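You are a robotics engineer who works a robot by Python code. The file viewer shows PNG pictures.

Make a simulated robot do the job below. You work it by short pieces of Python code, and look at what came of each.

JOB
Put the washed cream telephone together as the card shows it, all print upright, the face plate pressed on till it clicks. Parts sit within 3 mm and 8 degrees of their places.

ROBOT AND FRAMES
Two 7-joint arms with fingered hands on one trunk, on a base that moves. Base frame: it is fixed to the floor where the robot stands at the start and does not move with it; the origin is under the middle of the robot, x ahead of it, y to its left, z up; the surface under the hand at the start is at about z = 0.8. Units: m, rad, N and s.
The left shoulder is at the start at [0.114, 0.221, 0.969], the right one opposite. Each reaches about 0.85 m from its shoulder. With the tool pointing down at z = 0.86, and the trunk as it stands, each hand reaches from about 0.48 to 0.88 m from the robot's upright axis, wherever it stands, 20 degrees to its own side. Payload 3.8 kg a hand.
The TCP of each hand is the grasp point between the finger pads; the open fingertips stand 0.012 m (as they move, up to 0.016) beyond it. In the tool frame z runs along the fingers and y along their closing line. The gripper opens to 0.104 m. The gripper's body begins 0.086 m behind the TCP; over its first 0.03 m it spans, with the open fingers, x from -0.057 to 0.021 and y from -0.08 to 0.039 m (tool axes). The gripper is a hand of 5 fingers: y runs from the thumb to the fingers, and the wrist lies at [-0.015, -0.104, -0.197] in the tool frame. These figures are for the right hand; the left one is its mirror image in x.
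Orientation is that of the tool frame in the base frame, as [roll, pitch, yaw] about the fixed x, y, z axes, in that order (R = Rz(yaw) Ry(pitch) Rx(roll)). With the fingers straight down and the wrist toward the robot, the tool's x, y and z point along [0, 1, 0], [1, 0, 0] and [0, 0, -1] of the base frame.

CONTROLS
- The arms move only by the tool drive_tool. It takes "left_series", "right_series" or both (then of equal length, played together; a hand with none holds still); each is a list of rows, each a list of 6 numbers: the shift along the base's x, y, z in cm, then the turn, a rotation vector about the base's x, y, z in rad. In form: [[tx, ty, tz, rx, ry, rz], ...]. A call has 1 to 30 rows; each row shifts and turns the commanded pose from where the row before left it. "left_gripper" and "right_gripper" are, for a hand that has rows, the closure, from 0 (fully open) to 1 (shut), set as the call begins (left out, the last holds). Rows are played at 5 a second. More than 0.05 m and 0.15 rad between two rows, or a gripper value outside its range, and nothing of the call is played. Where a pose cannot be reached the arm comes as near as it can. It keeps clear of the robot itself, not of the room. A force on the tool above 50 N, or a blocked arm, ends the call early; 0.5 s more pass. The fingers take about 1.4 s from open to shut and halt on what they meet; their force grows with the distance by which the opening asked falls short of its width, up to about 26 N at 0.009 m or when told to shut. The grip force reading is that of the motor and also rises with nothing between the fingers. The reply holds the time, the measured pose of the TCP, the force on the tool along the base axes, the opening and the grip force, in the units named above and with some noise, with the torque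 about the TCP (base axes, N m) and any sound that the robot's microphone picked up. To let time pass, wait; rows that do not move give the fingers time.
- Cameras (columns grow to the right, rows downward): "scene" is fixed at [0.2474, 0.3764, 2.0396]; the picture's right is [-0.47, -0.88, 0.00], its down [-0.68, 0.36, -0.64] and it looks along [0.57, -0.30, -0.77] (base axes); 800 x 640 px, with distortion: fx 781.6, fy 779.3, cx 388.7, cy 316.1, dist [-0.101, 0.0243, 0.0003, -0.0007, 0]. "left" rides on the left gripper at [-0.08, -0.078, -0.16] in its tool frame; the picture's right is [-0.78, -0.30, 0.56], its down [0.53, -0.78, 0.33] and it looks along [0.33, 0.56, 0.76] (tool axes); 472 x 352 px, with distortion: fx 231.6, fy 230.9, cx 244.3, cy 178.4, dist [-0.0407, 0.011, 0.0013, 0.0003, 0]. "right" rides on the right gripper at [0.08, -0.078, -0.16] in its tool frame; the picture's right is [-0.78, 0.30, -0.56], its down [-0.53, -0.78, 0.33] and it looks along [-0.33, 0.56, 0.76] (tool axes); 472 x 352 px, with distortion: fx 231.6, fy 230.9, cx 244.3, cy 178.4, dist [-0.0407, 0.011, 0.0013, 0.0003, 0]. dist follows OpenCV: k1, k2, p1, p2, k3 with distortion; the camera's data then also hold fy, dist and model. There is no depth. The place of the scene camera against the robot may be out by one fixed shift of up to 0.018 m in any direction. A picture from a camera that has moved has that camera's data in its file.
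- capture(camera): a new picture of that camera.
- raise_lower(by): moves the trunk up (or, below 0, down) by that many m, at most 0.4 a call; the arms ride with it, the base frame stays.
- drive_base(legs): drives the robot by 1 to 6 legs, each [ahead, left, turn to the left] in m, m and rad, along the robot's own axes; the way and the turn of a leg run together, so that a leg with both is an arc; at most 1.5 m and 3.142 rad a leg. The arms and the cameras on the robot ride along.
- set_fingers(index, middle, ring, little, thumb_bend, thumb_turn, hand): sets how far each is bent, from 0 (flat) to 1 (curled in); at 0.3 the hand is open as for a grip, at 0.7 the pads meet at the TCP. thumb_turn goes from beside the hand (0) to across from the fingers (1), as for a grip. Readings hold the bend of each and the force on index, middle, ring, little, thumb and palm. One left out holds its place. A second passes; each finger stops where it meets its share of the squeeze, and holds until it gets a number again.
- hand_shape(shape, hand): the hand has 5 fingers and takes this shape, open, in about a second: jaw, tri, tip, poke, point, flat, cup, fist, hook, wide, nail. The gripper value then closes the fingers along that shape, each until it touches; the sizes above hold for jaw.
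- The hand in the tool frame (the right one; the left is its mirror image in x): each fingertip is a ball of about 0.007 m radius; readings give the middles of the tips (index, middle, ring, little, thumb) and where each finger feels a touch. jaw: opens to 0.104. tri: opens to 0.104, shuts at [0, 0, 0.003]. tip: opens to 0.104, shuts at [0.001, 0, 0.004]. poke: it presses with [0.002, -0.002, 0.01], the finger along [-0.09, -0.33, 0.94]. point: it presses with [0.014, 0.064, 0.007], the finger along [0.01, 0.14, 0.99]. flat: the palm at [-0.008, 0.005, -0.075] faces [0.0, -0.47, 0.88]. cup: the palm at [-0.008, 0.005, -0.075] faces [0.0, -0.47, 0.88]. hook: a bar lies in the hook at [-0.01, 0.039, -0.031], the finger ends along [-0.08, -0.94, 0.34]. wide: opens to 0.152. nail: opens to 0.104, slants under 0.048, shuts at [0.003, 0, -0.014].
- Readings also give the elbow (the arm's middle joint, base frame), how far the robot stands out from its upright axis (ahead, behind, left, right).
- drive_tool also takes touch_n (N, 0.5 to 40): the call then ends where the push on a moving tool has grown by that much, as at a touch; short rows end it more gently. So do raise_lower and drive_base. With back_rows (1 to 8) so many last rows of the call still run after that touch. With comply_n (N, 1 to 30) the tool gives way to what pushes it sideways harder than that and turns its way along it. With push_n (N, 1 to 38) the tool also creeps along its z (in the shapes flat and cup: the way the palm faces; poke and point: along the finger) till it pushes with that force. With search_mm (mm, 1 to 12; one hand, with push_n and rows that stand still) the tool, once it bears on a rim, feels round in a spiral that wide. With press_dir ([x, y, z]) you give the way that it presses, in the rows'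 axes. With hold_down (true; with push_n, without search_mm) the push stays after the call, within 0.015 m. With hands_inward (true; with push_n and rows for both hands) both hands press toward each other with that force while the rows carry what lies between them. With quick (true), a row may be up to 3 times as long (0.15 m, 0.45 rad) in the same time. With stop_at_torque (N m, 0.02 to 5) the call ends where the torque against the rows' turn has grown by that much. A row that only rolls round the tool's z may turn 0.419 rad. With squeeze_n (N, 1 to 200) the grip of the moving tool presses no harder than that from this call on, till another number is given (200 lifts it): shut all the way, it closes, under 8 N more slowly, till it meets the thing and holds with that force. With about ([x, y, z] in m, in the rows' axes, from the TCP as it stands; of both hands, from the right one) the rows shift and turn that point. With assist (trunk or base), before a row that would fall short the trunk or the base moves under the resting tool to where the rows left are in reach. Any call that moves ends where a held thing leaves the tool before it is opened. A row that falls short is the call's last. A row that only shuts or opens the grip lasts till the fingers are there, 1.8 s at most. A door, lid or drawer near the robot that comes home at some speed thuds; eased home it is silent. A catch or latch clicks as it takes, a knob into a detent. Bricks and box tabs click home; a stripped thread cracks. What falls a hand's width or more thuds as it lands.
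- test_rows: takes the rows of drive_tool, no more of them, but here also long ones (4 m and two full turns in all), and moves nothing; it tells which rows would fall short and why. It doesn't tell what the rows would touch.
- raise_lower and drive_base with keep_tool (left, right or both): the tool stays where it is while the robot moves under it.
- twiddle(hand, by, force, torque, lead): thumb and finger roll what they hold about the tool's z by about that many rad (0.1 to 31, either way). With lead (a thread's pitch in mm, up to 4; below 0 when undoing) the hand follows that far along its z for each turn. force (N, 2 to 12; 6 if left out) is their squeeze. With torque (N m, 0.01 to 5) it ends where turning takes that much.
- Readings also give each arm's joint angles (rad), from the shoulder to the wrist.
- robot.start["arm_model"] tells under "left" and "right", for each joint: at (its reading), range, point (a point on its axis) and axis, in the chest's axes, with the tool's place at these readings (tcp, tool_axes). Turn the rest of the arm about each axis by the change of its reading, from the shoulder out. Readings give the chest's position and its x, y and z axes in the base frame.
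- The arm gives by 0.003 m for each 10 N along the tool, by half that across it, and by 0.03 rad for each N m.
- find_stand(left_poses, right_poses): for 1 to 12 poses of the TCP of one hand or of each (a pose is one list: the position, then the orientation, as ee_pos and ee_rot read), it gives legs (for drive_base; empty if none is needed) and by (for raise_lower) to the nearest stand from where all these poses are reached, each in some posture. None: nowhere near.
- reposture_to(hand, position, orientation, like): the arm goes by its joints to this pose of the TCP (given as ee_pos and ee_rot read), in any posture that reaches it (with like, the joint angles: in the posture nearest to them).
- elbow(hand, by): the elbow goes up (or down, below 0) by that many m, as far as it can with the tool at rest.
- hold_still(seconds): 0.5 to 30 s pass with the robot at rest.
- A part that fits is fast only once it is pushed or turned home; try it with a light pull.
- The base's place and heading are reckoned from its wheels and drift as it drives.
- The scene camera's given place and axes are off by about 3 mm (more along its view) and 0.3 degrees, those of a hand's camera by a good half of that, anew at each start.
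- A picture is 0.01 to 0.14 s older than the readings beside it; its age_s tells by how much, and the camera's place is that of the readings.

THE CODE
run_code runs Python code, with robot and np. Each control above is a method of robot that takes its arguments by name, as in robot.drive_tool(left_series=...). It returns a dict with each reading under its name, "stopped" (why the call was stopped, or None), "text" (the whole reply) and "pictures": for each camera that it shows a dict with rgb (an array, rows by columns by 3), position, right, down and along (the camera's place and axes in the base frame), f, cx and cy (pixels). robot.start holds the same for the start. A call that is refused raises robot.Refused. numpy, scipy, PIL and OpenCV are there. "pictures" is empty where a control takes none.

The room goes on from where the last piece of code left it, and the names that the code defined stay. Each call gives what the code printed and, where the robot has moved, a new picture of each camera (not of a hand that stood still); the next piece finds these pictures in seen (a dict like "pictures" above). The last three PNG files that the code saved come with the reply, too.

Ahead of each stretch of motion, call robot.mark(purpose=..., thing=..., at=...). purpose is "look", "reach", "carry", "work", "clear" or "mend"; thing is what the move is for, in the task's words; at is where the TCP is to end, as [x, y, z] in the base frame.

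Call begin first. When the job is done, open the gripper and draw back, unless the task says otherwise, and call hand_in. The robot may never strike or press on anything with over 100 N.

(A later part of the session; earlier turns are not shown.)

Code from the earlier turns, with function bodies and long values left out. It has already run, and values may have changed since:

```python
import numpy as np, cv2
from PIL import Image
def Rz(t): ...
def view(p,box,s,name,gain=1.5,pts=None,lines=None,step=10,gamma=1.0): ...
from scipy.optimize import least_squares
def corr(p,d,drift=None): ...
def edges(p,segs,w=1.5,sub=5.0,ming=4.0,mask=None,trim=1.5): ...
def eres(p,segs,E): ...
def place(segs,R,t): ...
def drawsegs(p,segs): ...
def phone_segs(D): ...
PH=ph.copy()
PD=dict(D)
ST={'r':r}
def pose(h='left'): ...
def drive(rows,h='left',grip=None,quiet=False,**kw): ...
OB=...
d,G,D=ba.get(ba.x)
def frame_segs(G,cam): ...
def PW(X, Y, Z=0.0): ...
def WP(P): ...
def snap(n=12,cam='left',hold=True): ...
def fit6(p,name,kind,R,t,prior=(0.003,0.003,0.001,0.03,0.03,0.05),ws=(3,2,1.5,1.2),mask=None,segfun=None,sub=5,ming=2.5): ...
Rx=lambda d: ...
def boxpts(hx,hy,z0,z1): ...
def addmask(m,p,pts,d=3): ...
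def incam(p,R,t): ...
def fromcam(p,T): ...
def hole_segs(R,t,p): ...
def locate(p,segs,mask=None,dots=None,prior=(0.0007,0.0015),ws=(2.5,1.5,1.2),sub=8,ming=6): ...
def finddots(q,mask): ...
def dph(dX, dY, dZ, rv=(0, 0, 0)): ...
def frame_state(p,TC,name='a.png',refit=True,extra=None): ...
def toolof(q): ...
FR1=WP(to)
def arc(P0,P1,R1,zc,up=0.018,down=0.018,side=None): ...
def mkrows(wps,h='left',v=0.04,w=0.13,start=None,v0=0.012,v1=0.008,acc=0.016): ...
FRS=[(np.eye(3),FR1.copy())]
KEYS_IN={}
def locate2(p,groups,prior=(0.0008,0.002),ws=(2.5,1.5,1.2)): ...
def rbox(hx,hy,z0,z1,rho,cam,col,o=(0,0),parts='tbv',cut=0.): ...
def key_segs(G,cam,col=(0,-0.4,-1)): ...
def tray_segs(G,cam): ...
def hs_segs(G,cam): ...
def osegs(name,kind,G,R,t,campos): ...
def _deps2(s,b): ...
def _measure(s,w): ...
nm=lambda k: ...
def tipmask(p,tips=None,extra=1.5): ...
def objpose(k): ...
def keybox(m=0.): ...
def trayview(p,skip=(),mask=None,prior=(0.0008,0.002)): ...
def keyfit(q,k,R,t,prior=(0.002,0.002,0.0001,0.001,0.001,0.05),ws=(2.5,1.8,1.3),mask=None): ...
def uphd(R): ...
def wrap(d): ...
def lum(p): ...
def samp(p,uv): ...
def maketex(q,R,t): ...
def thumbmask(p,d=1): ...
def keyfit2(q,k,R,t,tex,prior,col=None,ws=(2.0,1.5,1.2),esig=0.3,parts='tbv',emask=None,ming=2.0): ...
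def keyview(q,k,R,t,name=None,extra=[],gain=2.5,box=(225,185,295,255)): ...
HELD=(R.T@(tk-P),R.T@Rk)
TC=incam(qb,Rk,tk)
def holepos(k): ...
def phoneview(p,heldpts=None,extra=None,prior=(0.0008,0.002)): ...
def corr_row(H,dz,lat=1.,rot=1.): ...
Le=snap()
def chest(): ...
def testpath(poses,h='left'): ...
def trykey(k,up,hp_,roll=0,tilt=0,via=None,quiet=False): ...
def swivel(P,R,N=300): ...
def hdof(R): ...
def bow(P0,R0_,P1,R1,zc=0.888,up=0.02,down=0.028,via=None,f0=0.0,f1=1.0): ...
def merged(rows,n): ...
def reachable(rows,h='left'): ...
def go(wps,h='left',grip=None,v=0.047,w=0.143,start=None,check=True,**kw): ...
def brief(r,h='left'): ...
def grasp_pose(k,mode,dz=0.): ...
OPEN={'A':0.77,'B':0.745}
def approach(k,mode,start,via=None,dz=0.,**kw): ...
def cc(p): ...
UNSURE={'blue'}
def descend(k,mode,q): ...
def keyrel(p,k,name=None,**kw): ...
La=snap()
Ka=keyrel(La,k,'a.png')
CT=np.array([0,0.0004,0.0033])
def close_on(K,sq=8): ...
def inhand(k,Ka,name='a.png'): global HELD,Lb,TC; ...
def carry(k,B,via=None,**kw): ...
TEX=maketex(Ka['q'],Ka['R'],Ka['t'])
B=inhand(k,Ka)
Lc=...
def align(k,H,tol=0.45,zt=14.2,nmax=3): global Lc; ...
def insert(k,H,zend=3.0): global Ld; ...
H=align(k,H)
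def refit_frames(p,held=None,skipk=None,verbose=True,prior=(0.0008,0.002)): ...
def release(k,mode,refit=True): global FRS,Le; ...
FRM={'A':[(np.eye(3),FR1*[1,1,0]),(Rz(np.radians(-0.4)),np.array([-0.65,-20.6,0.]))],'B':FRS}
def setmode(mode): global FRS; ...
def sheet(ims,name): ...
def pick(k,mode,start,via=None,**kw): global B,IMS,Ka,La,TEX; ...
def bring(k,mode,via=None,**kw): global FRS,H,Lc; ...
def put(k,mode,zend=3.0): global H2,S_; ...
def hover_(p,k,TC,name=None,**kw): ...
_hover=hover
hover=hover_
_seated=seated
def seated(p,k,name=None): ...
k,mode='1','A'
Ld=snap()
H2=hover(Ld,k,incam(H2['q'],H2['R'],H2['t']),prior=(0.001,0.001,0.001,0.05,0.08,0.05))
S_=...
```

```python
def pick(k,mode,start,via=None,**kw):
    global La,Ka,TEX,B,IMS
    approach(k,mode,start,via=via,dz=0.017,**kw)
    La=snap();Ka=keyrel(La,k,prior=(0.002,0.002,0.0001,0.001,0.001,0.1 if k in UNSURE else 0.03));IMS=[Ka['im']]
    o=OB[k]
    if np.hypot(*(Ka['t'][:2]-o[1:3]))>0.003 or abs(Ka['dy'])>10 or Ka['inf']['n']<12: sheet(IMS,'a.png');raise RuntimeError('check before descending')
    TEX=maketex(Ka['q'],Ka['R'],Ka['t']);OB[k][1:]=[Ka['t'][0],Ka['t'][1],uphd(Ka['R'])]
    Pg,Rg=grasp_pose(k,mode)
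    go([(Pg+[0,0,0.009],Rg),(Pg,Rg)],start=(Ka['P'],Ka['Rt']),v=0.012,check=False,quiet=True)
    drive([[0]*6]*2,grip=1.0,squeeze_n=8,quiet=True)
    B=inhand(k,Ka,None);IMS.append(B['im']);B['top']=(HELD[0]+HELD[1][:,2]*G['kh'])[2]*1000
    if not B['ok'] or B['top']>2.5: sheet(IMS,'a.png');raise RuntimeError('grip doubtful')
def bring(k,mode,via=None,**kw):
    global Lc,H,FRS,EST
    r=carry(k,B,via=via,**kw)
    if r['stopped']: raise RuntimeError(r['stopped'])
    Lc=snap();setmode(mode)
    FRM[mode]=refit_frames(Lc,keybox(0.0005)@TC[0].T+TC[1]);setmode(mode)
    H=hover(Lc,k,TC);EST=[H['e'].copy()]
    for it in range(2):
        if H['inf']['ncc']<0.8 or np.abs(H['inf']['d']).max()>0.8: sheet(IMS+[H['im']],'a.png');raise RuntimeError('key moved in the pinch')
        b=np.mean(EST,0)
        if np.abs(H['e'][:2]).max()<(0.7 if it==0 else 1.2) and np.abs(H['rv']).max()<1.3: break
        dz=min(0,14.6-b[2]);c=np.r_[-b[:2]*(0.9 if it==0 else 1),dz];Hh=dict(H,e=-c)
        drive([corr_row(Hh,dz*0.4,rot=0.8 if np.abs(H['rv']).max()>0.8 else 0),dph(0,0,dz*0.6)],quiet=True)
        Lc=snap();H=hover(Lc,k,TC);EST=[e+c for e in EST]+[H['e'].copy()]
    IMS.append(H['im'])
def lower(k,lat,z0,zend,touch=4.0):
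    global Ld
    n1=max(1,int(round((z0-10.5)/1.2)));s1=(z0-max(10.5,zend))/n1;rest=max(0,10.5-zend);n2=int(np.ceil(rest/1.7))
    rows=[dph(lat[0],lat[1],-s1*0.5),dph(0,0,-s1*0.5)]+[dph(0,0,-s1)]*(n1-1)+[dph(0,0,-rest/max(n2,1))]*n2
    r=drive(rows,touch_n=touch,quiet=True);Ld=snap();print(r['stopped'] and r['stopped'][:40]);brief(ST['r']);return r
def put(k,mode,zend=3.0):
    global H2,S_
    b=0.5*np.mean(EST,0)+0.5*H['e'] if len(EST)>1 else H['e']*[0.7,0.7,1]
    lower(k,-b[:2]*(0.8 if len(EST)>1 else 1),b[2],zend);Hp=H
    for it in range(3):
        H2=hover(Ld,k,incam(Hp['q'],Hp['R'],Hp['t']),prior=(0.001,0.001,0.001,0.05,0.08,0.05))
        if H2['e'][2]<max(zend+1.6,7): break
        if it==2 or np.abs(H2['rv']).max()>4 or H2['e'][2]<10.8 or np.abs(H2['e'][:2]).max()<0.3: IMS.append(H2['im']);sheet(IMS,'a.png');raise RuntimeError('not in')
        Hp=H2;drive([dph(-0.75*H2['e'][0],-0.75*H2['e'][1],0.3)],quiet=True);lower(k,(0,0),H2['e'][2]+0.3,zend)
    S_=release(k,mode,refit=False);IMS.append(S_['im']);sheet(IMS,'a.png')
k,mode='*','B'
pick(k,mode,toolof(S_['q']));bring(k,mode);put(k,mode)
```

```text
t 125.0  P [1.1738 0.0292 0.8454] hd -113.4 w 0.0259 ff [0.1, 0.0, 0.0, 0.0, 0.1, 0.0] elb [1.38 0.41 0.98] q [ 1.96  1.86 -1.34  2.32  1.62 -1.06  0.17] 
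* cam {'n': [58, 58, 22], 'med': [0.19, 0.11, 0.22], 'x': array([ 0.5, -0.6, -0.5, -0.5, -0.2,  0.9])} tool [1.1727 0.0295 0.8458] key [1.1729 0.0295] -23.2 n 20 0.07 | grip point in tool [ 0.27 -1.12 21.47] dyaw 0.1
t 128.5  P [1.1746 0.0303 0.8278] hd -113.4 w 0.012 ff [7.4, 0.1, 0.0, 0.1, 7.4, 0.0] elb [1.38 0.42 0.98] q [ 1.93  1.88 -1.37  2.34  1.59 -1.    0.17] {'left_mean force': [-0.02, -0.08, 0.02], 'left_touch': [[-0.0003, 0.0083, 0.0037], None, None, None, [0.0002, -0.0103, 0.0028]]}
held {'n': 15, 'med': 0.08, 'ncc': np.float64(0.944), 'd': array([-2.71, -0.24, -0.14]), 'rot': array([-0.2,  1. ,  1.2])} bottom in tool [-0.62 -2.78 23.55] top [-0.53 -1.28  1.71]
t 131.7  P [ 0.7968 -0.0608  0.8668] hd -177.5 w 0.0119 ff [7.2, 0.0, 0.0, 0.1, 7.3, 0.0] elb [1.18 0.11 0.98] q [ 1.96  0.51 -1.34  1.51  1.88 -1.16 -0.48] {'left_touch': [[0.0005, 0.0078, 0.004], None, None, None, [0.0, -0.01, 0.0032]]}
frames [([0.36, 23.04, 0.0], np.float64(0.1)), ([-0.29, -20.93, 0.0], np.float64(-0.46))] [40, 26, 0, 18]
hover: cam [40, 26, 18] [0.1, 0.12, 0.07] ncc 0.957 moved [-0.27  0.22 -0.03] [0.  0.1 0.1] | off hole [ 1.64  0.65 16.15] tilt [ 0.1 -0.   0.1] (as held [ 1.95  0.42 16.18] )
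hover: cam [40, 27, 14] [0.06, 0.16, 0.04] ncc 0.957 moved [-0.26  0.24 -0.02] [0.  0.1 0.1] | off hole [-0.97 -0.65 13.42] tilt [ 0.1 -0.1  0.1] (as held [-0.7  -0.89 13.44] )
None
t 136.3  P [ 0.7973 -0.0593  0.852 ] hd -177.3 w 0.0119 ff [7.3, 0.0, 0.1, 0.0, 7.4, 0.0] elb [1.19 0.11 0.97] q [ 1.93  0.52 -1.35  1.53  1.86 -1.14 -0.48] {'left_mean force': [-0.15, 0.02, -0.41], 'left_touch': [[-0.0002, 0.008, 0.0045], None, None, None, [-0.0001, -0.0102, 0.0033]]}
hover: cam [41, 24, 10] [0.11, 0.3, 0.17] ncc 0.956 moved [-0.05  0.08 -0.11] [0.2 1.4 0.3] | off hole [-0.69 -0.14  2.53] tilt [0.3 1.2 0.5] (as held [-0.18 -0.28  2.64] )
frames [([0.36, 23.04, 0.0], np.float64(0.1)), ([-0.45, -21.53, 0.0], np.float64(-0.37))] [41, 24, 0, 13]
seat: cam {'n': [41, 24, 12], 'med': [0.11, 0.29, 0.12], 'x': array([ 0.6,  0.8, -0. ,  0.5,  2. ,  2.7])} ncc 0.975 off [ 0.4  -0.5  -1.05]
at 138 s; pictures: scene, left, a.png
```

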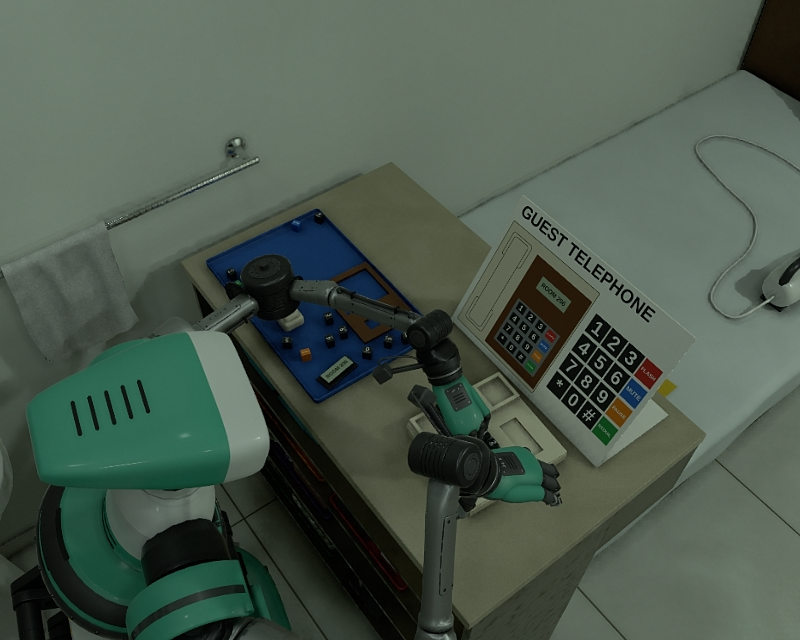

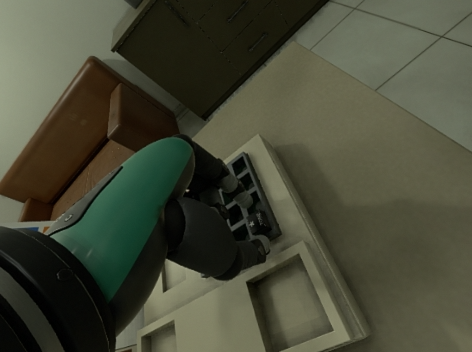

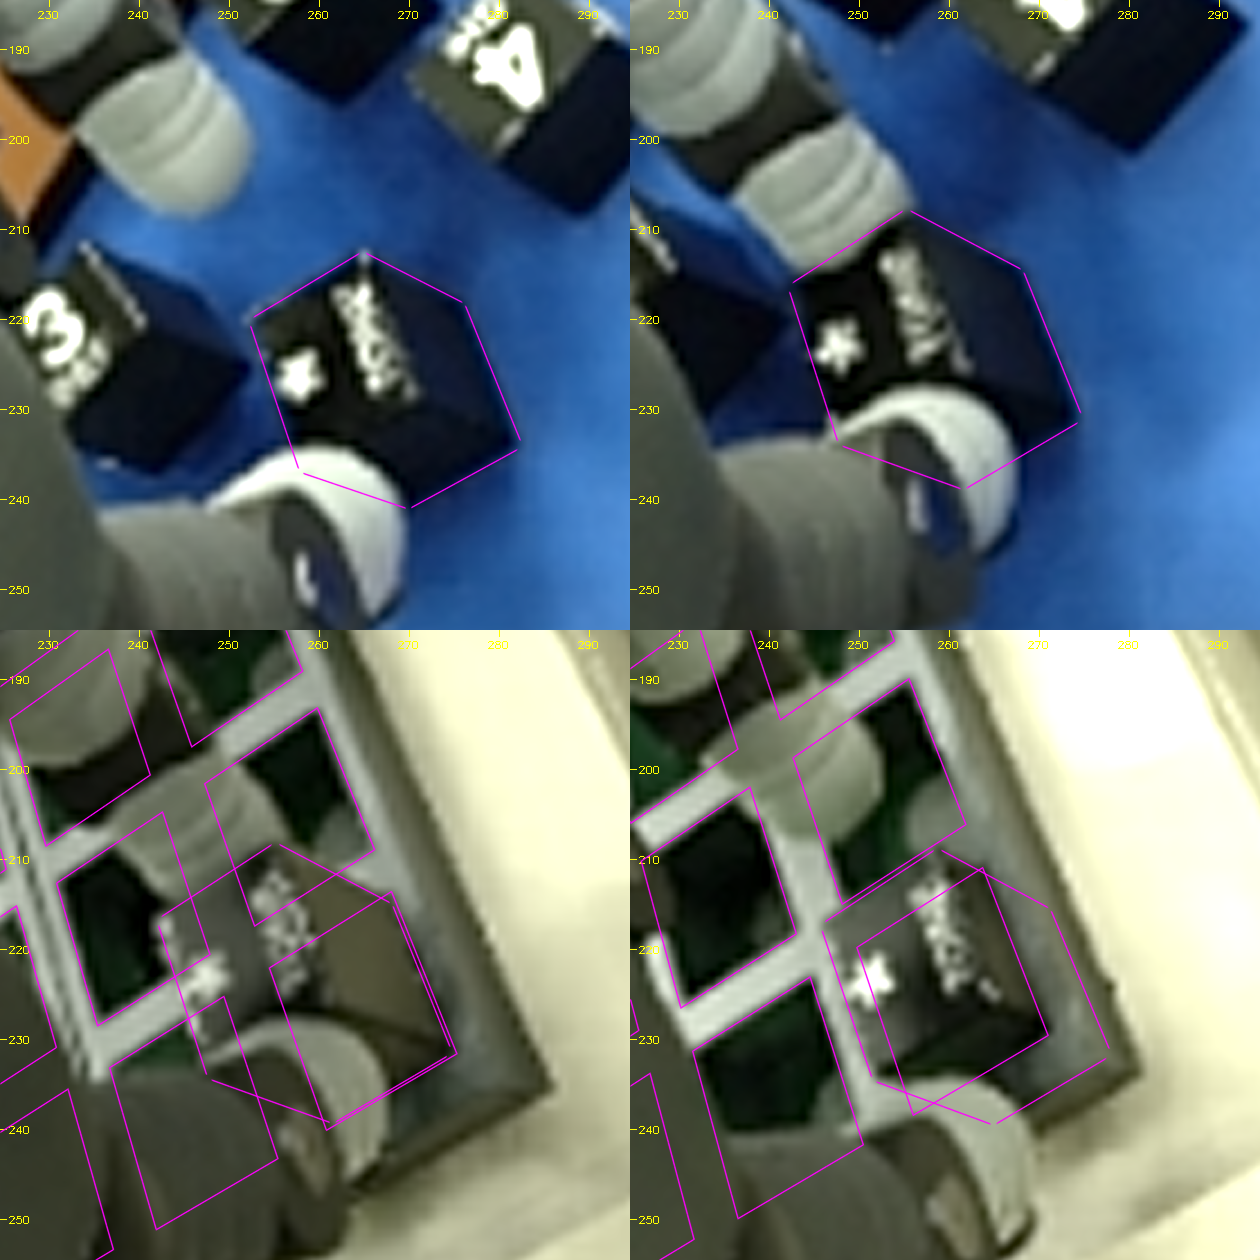

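```python
k,mode='4','B'
pick(k,mode,toolof(S_['q']));bring(k,mode);put(k,mode)
```

```text
t 143.9  P [1.1388 0.0231 0.8463] hd -3.8 w 0.0249 ff [0.0, 0.0, 0.1, 0.0, 0.0, 0.0] elb [1.3  0.22 1.09] q [ 2.72  0.97 -2.2   2.14  1.57 -1.98  2.54] 
4 cam {'n': [141, 53, 33], 'med': [0.12, 0.13, 0.17], 'x': array([-0. , -0.5,  0.2, -1.2, -0.3, -1.2])} tool [1.1403 0.0229 0.8469] key [1.1386 0.0229] 86.1 n 19 0.05 | grip point in tool [-0.12 -2.8  22.4 ] dyaw -0.1
t 147.1  P [1.1367 0.0218 0.8258] hd -3.8 w 0.0128 ff [7.7, 0.1, 0.0, 0.0, 7.7, 0.0] elb [1.3  0.22 1.08] q [ 2.67  0.96 -2.21  2.14  1.54 -1.95  2.57] {'left_mean force': [-0.18, 0.08, -0.48], 'left_touch': [[-0.0013, 0.0065, 0.004], None, None, None, [0.0, -0.0115, 0.0029]]}
held {'n': 15, 'med': 0.08, 'ncc': np.float64(0.978), 'd': array([-3.29, -0.12, -0.07]), 'rot': array([-0.1, -0.3, -2.2])} bottom in tool [ 1.41 -3.16 22.49] top [ 1.39 -2.23  0.63]
t 152.7  P [ 0.7977 -0.0997  0.862 ] hd -173.2 w 0.0115 ff [8.2, 0.0, 0.0, 0.0, 8.2, 0.0] elb [1.17 0.11 1.01] q [ 2.09  0.45 -1.54  1.34  2.02 -1.08 -0.55] {'left_touch': [[-0.0016, 0.0079, 0.004], None, None, None, [-0.0009, -0.01, 0.0027]]}
frames [([-0.14, 23.1, 0.0], np.float64(-0.12)), ([-0.46, -21.59, 0.0], np.float64(-0.37))] [49, 33, 13, 60]
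hover: cam [49, 33, 73] [0.07, 0.18, 0.05] ncc 0.975 moved [ 0.1  -0.35 -0.05] [0.1 0.  0. ] | off hole [ 2.76 -2.43 13.96] tilt [ 0.1 -0.5  0.3] (as held [ 2.66 -2.11 14.  ] )
hover: cam [50, 34, 73] [0.08, 0.1, 0.06] ncc 0.975 moved [ 0.1  -0.35 -0.05] [0. 0. 0.] | off hole [ 0.29 -0.61 14.46] tilt [ 0.1 -0.5  0.3] (as held [ 0.2  -0.26 14.51] )
None
t 156.8  P [ 0.8008 -0.1026  0.8515] hd -173.3 w 0.0128 ff [8.2, 0.0, 0.0, 0.1, 8.3, 0.1] elb [1.17 0.1  1.01] q [ 2.07  0.46 -1.54  1.34  2.01 -1.07 -0.56] {'left_mean force': [0.01, -0.34, 0.12], 'left_touch': [[-0.0001, 0.0087, 0.0042], None, None, None, [-0.0007, -0.0095, 0.0034]]}
hover: cam [52, 35, 74] [0.09, 0.14, 0.06] ncc 0.958 moved [0.09 0.07 0.04] [ 0.1  0.3 -0. ] | off hole [-0.64  0.62  2.98] tilt [ 0.2 -0.1  0.3] (as held [-0.62  0.52  2.94] )
frames [([-0.4, 23.09, 0.0], np.float64(0.01)), ([-0.49, -21.61, 0.0], np.float64(-0.33))] [52, 33, 10, 62]
seat: cam {'n': [52, 33, 72], 'med': [0.07, 0.14, 0.05], 'x': array([ 0.2, -0.4,  0. , -1.3,  1. ,  1.6])} ncc 0.977 off [ 0.08 -0.1  -1.1 ]
at 159 s; pictures: scene, left, a.png
```

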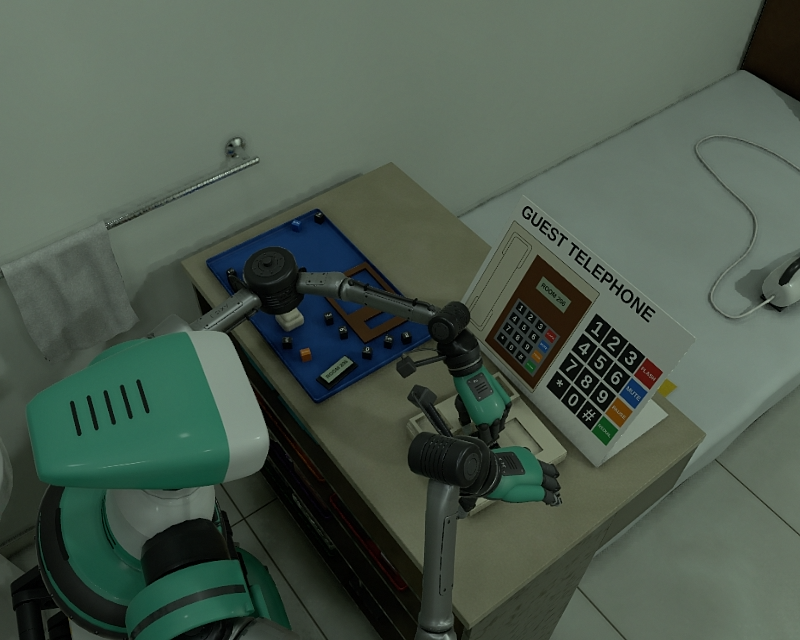

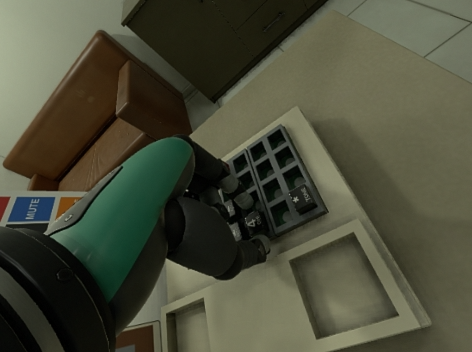

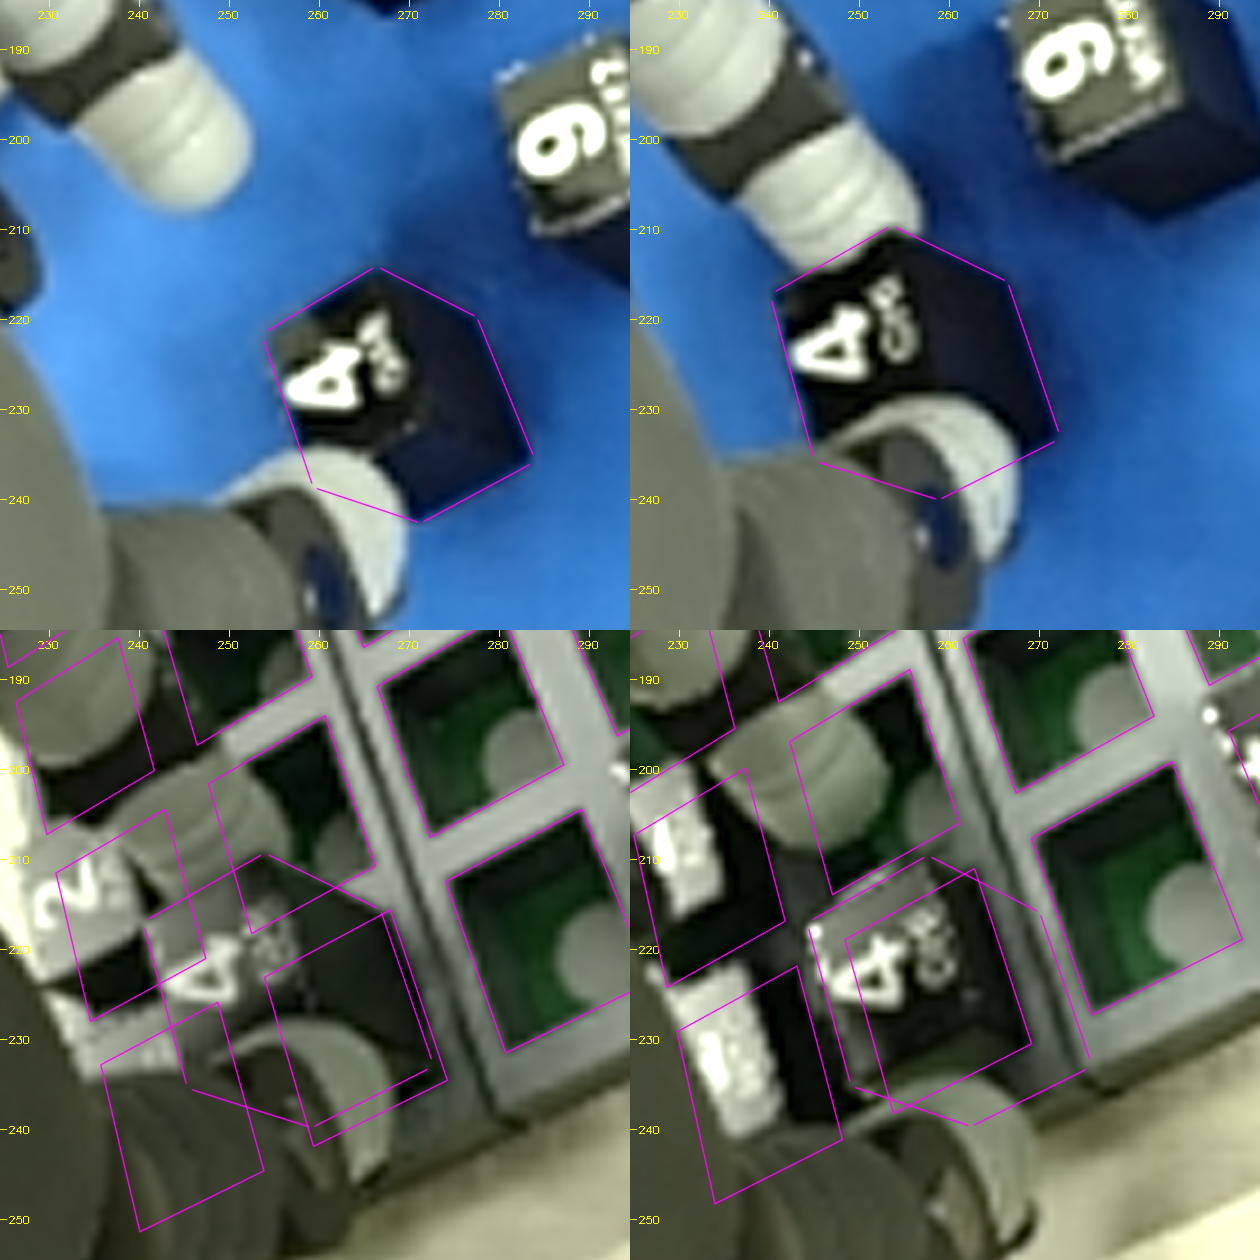

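```python
k,mode='7','B'
pick(k,mode,toolof(S_['q']),via=(1.38,0.0,-55))
bring(k,mode,via=(1.38,0.0,-55))
put(k,mode,zend=3.0)
```

```text
t 165.1  P [1.3987 0.131  0.8447] hd 18.5 w 0.0239 ff [0.1, 0.0, 0.0, 0.0, 0.0, 0.1] elb [1.36 0.43 1.06] q [ 1.23  2.01 -0.82  2.16  1.28 -1.9   2.15] 
7 cam {'n': [0, 5, 28], 'med': [None, 0.52, 0.08], 'x': array([-0.6,  0.1,  0. ,  0.2,  0.6,  0.1])} tool [1.3994 0.1323 0.8454] key [1.3992 0.1315] 108.9 n 14 0.15 | grip point in tool [-0.67 -1.56 20.96] dyaw 0.4
t 168.6  P [1.3983 0.1288 0.8251] hd 18.9 w 0.0136 ff [7.6, 0.0, 0.1, 0.0, 7.7, 0.0] elb [1.36 0.42 1.06] q [ 1.14  2.02 -0.8   2.16  1.29 -1.83  2.2 ] {'left_mean force': [-0.04, 0.12, 0.52], 'left_touch': [[-0.0012, 0.0074, 0.0034], None, None, None, [0.0005, -0.0111, 0.0029]]}
held {'n': 7, 'med': 0.36, 'ncc': np.float64(0.956), 'd': array([-2.37, -0.14, -0.04]), 'rot': array([ 2.4, -0.3,  2. ])} bottom in tool [ 2.05 -3.05 21.99] top [ 1.15 -2.02  0.14]
t 174.9  P [ 0.7966 -0.077   0.8662] hd -177.7 w 0.0136 ff [7.3, 0.0, 0.0, 0.0, 7.3, 0.0] elb [1.13 0.1  0.91] q [ 1.65  0.29 -0.84  1.36  1.5  -1.52 -0.5 ] {'left_touch': [[-0.0004, 0.0078, 0.0035], None, None, None, [0.0001, -0.0103, 0.0029]]}
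frames [([-0.15, 23.1, 0.0], np.float64(-0.12)), ([-0.45, -21.6, 0.0], np.float64(-0.34))] [47, 30, 1, 29]
hover: cam [47, 30, 30] [0.06, 0.12, 0.04] ncc 0.893 moved [0.82 0.04 0.16] [-0.   0.4  0.2] | off hole [ 2.61 -2.58 16.98] tilt [-0.1  0.5  0.2] (as held [ 1.92 -2.61 16.83] )
Traceback (most recent call last):
  File "code64", line 3, in <module>
    bring(k,mode,via=(1.38,0.0,-55))
    ~~~~~^^^^^^^^^^^^^^^^^^^^^^^^^^^
  File "code62", line 22, in bring
    if H['inf']['ncc']<0.8 or np.abs(H['inf']['d']).max()>0.8: sheet(IMS+[H['im']],'a.png');raise RuntimeError('key moved in the pinch')
                                                                                            ^^^^^^^^^^^^^^^^^^^^^^^^^^^^^^^^^^^^^^^^^^^^
RuntimeError: key moved in the pinch
at 175 s; pictures: scene, left, a.png
```

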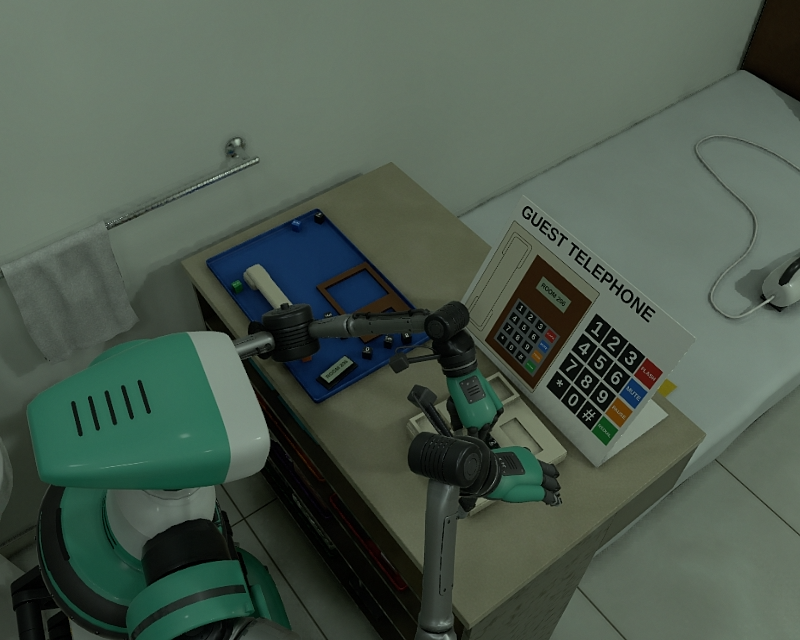

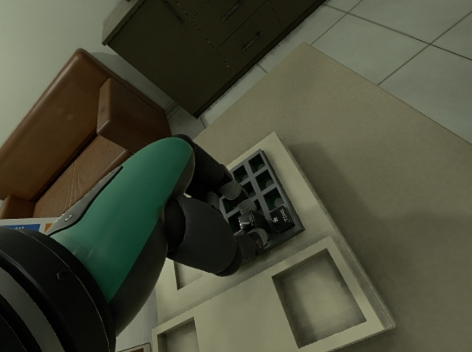

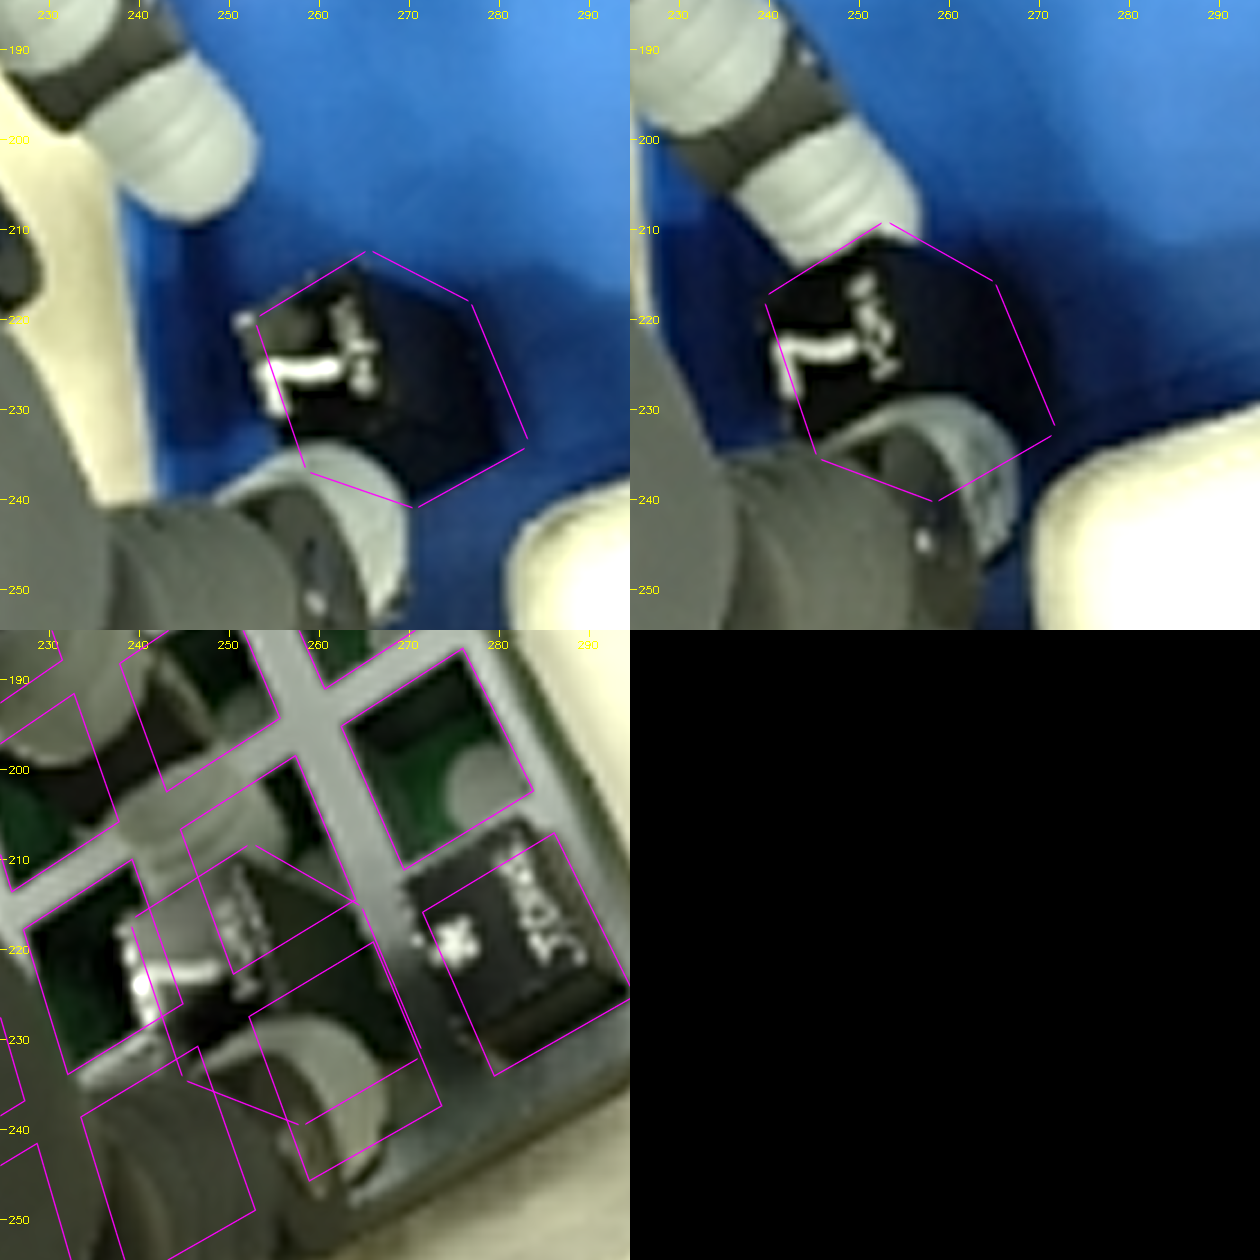

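```python
import inspect
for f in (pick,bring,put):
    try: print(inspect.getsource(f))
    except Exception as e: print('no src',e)
print(S_.keys())
```

```text
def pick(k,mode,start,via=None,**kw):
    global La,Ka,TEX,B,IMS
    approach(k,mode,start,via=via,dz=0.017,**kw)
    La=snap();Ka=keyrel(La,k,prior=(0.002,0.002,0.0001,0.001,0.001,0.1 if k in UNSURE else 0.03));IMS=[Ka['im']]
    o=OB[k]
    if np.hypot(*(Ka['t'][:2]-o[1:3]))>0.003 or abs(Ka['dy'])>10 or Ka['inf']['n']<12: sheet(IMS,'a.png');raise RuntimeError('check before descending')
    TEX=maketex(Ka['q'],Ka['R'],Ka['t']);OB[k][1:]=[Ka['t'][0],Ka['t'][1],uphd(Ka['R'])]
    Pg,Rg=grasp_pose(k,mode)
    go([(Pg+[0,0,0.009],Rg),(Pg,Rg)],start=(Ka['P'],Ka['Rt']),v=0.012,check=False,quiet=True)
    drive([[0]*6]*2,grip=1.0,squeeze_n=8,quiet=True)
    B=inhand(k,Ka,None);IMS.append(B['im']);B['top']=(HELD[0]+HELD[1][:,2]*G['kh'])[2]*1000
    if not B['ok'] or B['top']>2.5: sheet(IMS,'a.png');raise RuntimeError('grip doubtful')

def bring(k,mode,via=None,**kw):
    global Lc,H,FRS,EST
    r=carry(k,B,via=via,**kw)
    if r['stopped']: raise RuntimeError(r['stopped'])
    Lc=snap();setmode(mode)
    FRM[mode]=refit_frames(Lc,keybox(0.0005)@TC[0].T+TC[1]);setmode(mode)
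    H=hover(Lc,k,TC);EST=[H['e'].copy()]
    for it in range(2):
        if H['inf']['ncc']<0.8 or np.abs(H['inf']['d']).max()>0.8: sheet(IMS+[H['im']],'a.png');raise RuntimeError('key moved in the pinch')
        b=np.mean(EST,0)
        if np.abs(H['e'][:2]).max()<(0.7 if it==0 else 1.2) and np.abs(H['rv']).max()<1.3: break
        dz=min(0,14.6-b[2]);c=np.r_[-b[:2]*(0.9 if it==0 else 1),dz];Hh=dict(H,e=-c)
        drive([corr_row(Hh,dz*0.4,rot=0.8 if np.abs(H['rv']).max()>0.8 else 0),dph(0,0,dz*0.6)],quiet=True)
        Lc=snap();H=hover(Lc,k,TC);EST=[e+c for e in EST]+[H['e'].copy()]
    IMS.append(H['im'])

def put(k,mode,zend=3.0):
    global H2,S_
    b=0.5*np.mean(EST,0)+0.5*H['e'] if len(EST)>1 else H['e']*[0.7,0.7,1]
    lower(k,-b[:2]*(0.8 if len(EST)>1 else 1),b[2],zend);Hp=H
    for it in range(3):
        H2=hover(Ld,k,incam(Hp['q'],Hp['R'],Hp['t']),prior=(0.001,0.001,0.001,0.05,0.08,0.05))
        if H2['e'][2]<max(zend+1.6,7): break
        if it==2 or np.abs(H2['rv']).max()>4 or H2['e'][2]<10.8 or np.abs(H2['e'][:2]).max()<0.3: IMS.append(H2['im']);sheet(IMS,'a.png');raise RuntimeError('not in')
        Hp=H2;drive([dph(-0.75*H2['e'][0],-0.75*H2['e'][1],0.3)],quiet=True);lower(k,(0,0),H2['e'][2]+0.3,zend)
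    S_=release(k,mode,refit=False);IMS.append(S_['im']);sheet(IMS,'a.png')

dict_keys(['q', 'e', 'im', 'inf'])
at 175 s; pictures: none, as the robot has not moved
```

```python
def align(k,mode):
    global Lc,H,EST,TC
    for it in range(2):
        if H['inf']['ncc']<0.8 or np.abs(H['inf']['d']).max()>1.5: sheet(IMS+[H['im']],'a.png');raise RuntimeError('key moved in the pinch')
        b=np.mean(EST,0)
        if np.abs(H['e'][:2]).max()<(0.7 if it==0 else 1.2) and np.abs(H['rv']).max()<1.3: break
        dz=min(0,14.6-b[2]);c=np.r_[-b[:2]*(0.9 if it==0 else 1),dz];Hh=dict(H,e=-c)
        drive([corr_row(Hh,dz*0.4,rot=0.8 if np.abs(H['rv']).max()>0.8 else 0),dph(0,0,dz*0.6)],quiet=True)
        Lc=snap();H=hover(Lc,k,TC);EST=[e+c for e in EST]+[H['e'].copy()]
    IMS.append(H['im'])
def bring(k,mode,via=None,**kw):
    global Lc,H,FRS,EST
    r=carry(k,B,via=via,**kw)
    if r['stopped']: raise RuntimeError(r['stopped'])
    Lc=snap();setmode(mode)
    FRM[mode]=refit_frames(Lc,keybox(0.0005)@TC[0].T+TC[1]);setmode(mode)
    H=hover(Lc,k,TC);EST=[H['e'].copy()]
    align(k,mode)
align(k,mode)
put(k,mode,zend=3.0)
```

```text
hover: cam [47, 31, 32] [0.09, 0.14, 0.05] ncc 0.892 moved [0.84 0.04 0.16] [-0.1  0.1  0.3] | off hole [-0.09  0.04 14.27] tilt [-0.2  0.2  0.3] (as held [-0.88  0.03 14.1 ] )
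stopped in row 7 (left hand): the force 
t 179.1  P [ 0.8004 -0.0794  0.858 ] hd -177.7 w 0.0138 ff [8.3, 0.0, 0.0, 0.0, 6.8, 0.0] elb [1.13 0.1  0.9 ] q [ 1.63  0.3  -0.84  1.36  1.5  -1.52 -0.51] {'left_mean force': [-1.23, -0.42, -0.17], 'left_touch': [[0.0002, 0.0074, 0.0047], None, None, None, [0.0004, -0.0104, 0.0027]]}
hover: cam [44, 23, 28] [0.26, 0.26, 0.06] ncc 0.929 moved [0.25 0.01 0.14] [-0.3 -0.3  2. ] | off hole [ 0.01 -1.12  9.6 ] tilt [-0.5  0.1  1.8] (as held [-0.35 -1.03  9.47] )
Traceback (most recent call last):
  File "code67", line 20, in <module>
    put(k,mode,zend=3.0)
    ~~~^^^^^^^^^^^^^^^^^
  File "code62", line 41, in put
    if it==2 or np.abs(H2['rv']).max()>4 or H2['e'][2]<10.8 or np.abs(H2['e'][:2]).max()<0.3: IMS.append(H2['im']);sheet(IMS,'a.png');raise RuntimeError('not in')
                                                                                                                                      ^^^^^^^^^^^^^^^^^^^^^^^^^^^^
RuntimeError: not in
at 179 s; pictures: scene, left, a.png
```

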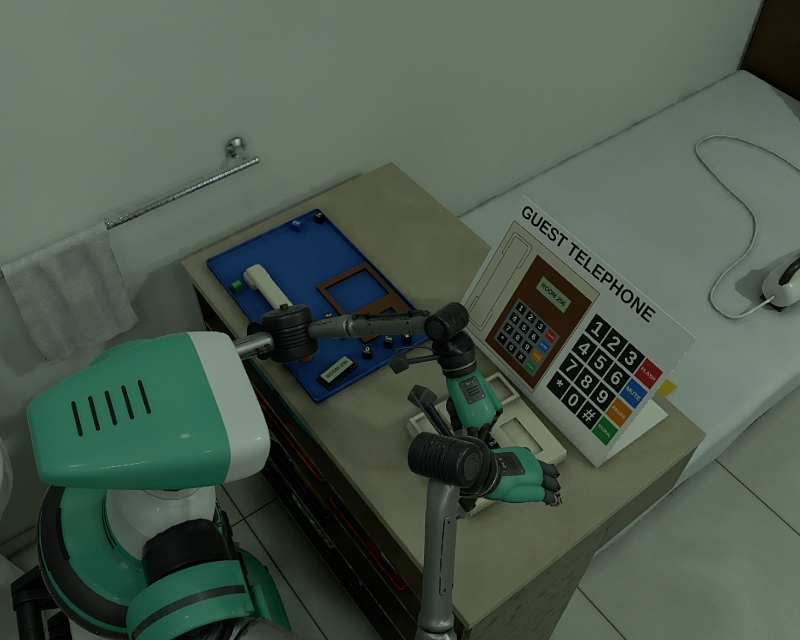

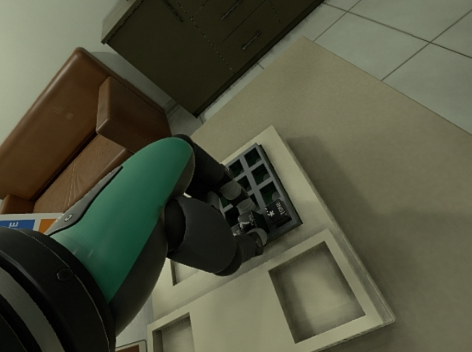

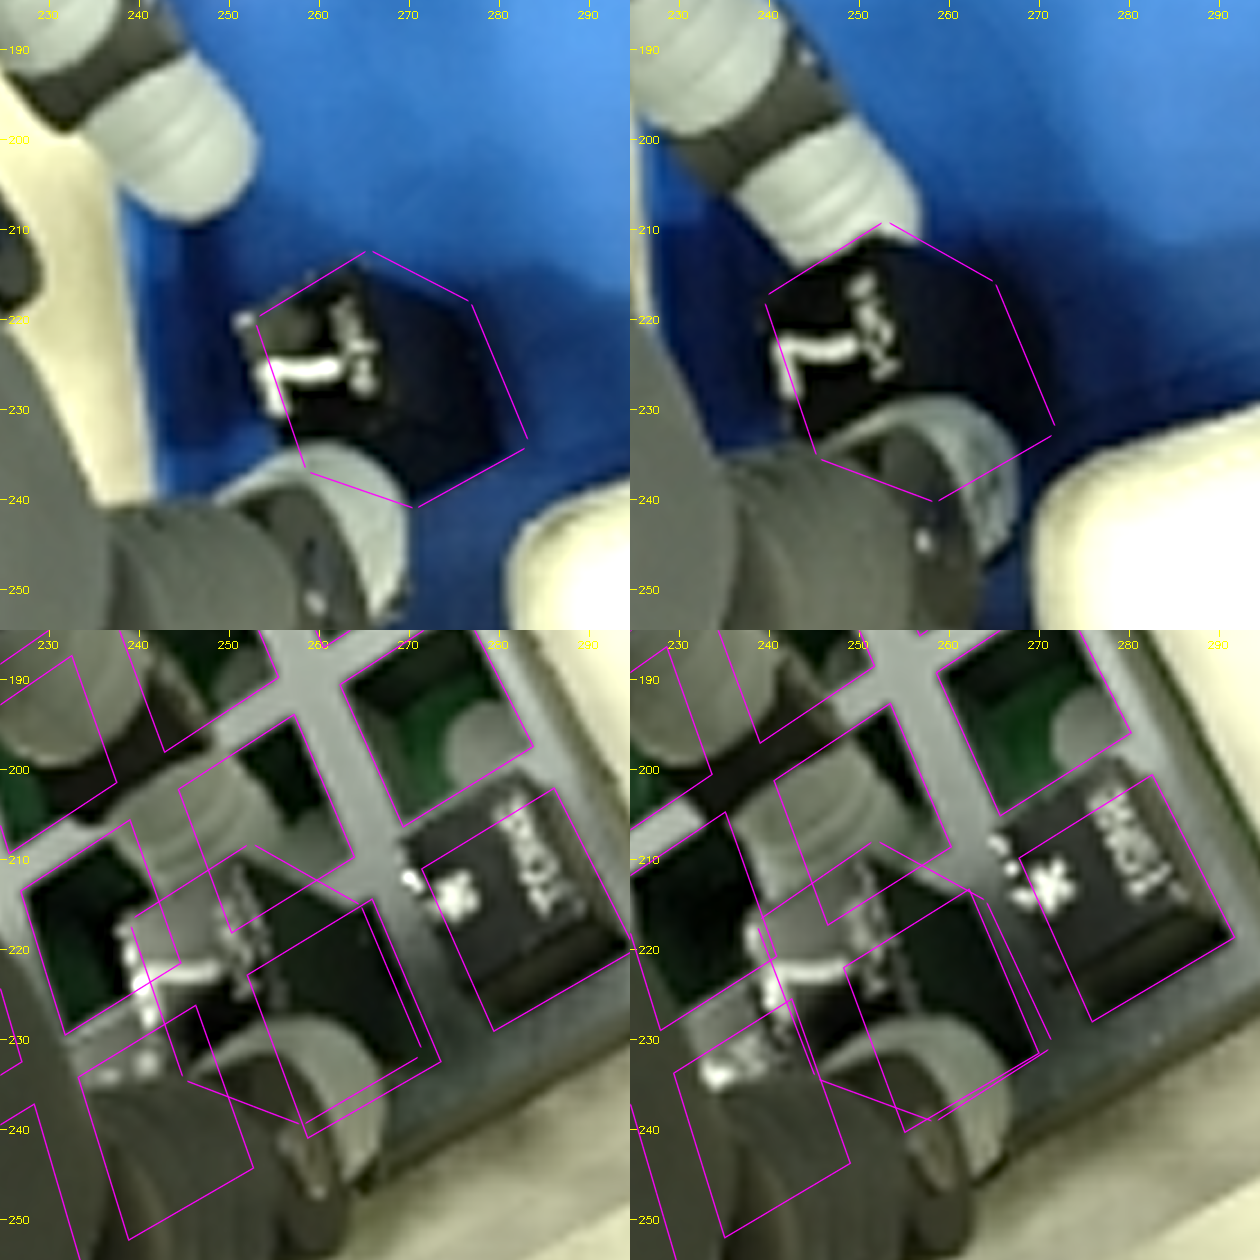

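```python
Hp=H2
rows=[dph(0.6,0.5,-0.3),dph(0,0,-1.2)]+[dph(0,0,-1.6)]*3
r=drive(rows,touch_n=4.0,quiet=True);print(r['stopped']);Ld=snap();brief(ST['r'])
H2=hover(Ld,k,incam(Hp['q'],Hp['R'],Hp['t']),prior=(0.001,0.001,0.001,0.05,0.08,0.05))
if H2['e'][2]<7:
    S_=release(k,mode,refit=False);sheet([H2['im'],S_['im']],'a.png')
else: sheet([H2['im']],'a.png')
```

```text
None
t 181.0  P [ 0.7994 -0.0808  0.8539] hd -177.6 w 0.0138 ff [8.6, 0.0, 0.1, 0.1, 7.0, 0.1] elb [1.13 0.1  0.9 ] q [ 1.63  0.3  -0.84  1.36  1.49 -1.52 -0.52] {'left_mean force': [-1.91, 0.53, 1.14], 'left_touch': [[-0.001, 0.0077, 0.0043], None, None, None, [-0.0004, -0.0111, 0.0034]]}
hover: cam [43, 22, 28] [0.25, 0.26, 0.08] ncc 0.77 moved [0.34 0.1  0.05] [-0.9  0.4  1.8] | off hole [ 0.24 -0.28  6.01] tilt [-1.5  0.4  3.7] (as held [ 0.01 -0.08  5.95] )
frames [([-0.15, 23.07, 0.0], np.float64(-0.12)), ([-0.58, -20.41, 0.0], np.float64(0.06))] [48, 26, 1, 29]
seat: cam {'n': [44, 22, 30], 'med': [0.22, 0.24, 0.08], 'x': array([ 0.7, -0.6, -0.9, -3. , -3.7, -6.7])} ncc 0.968 off [ 0.77 -1.01 -2.61]
at 183 s; pictures: scene, left, a.png
```

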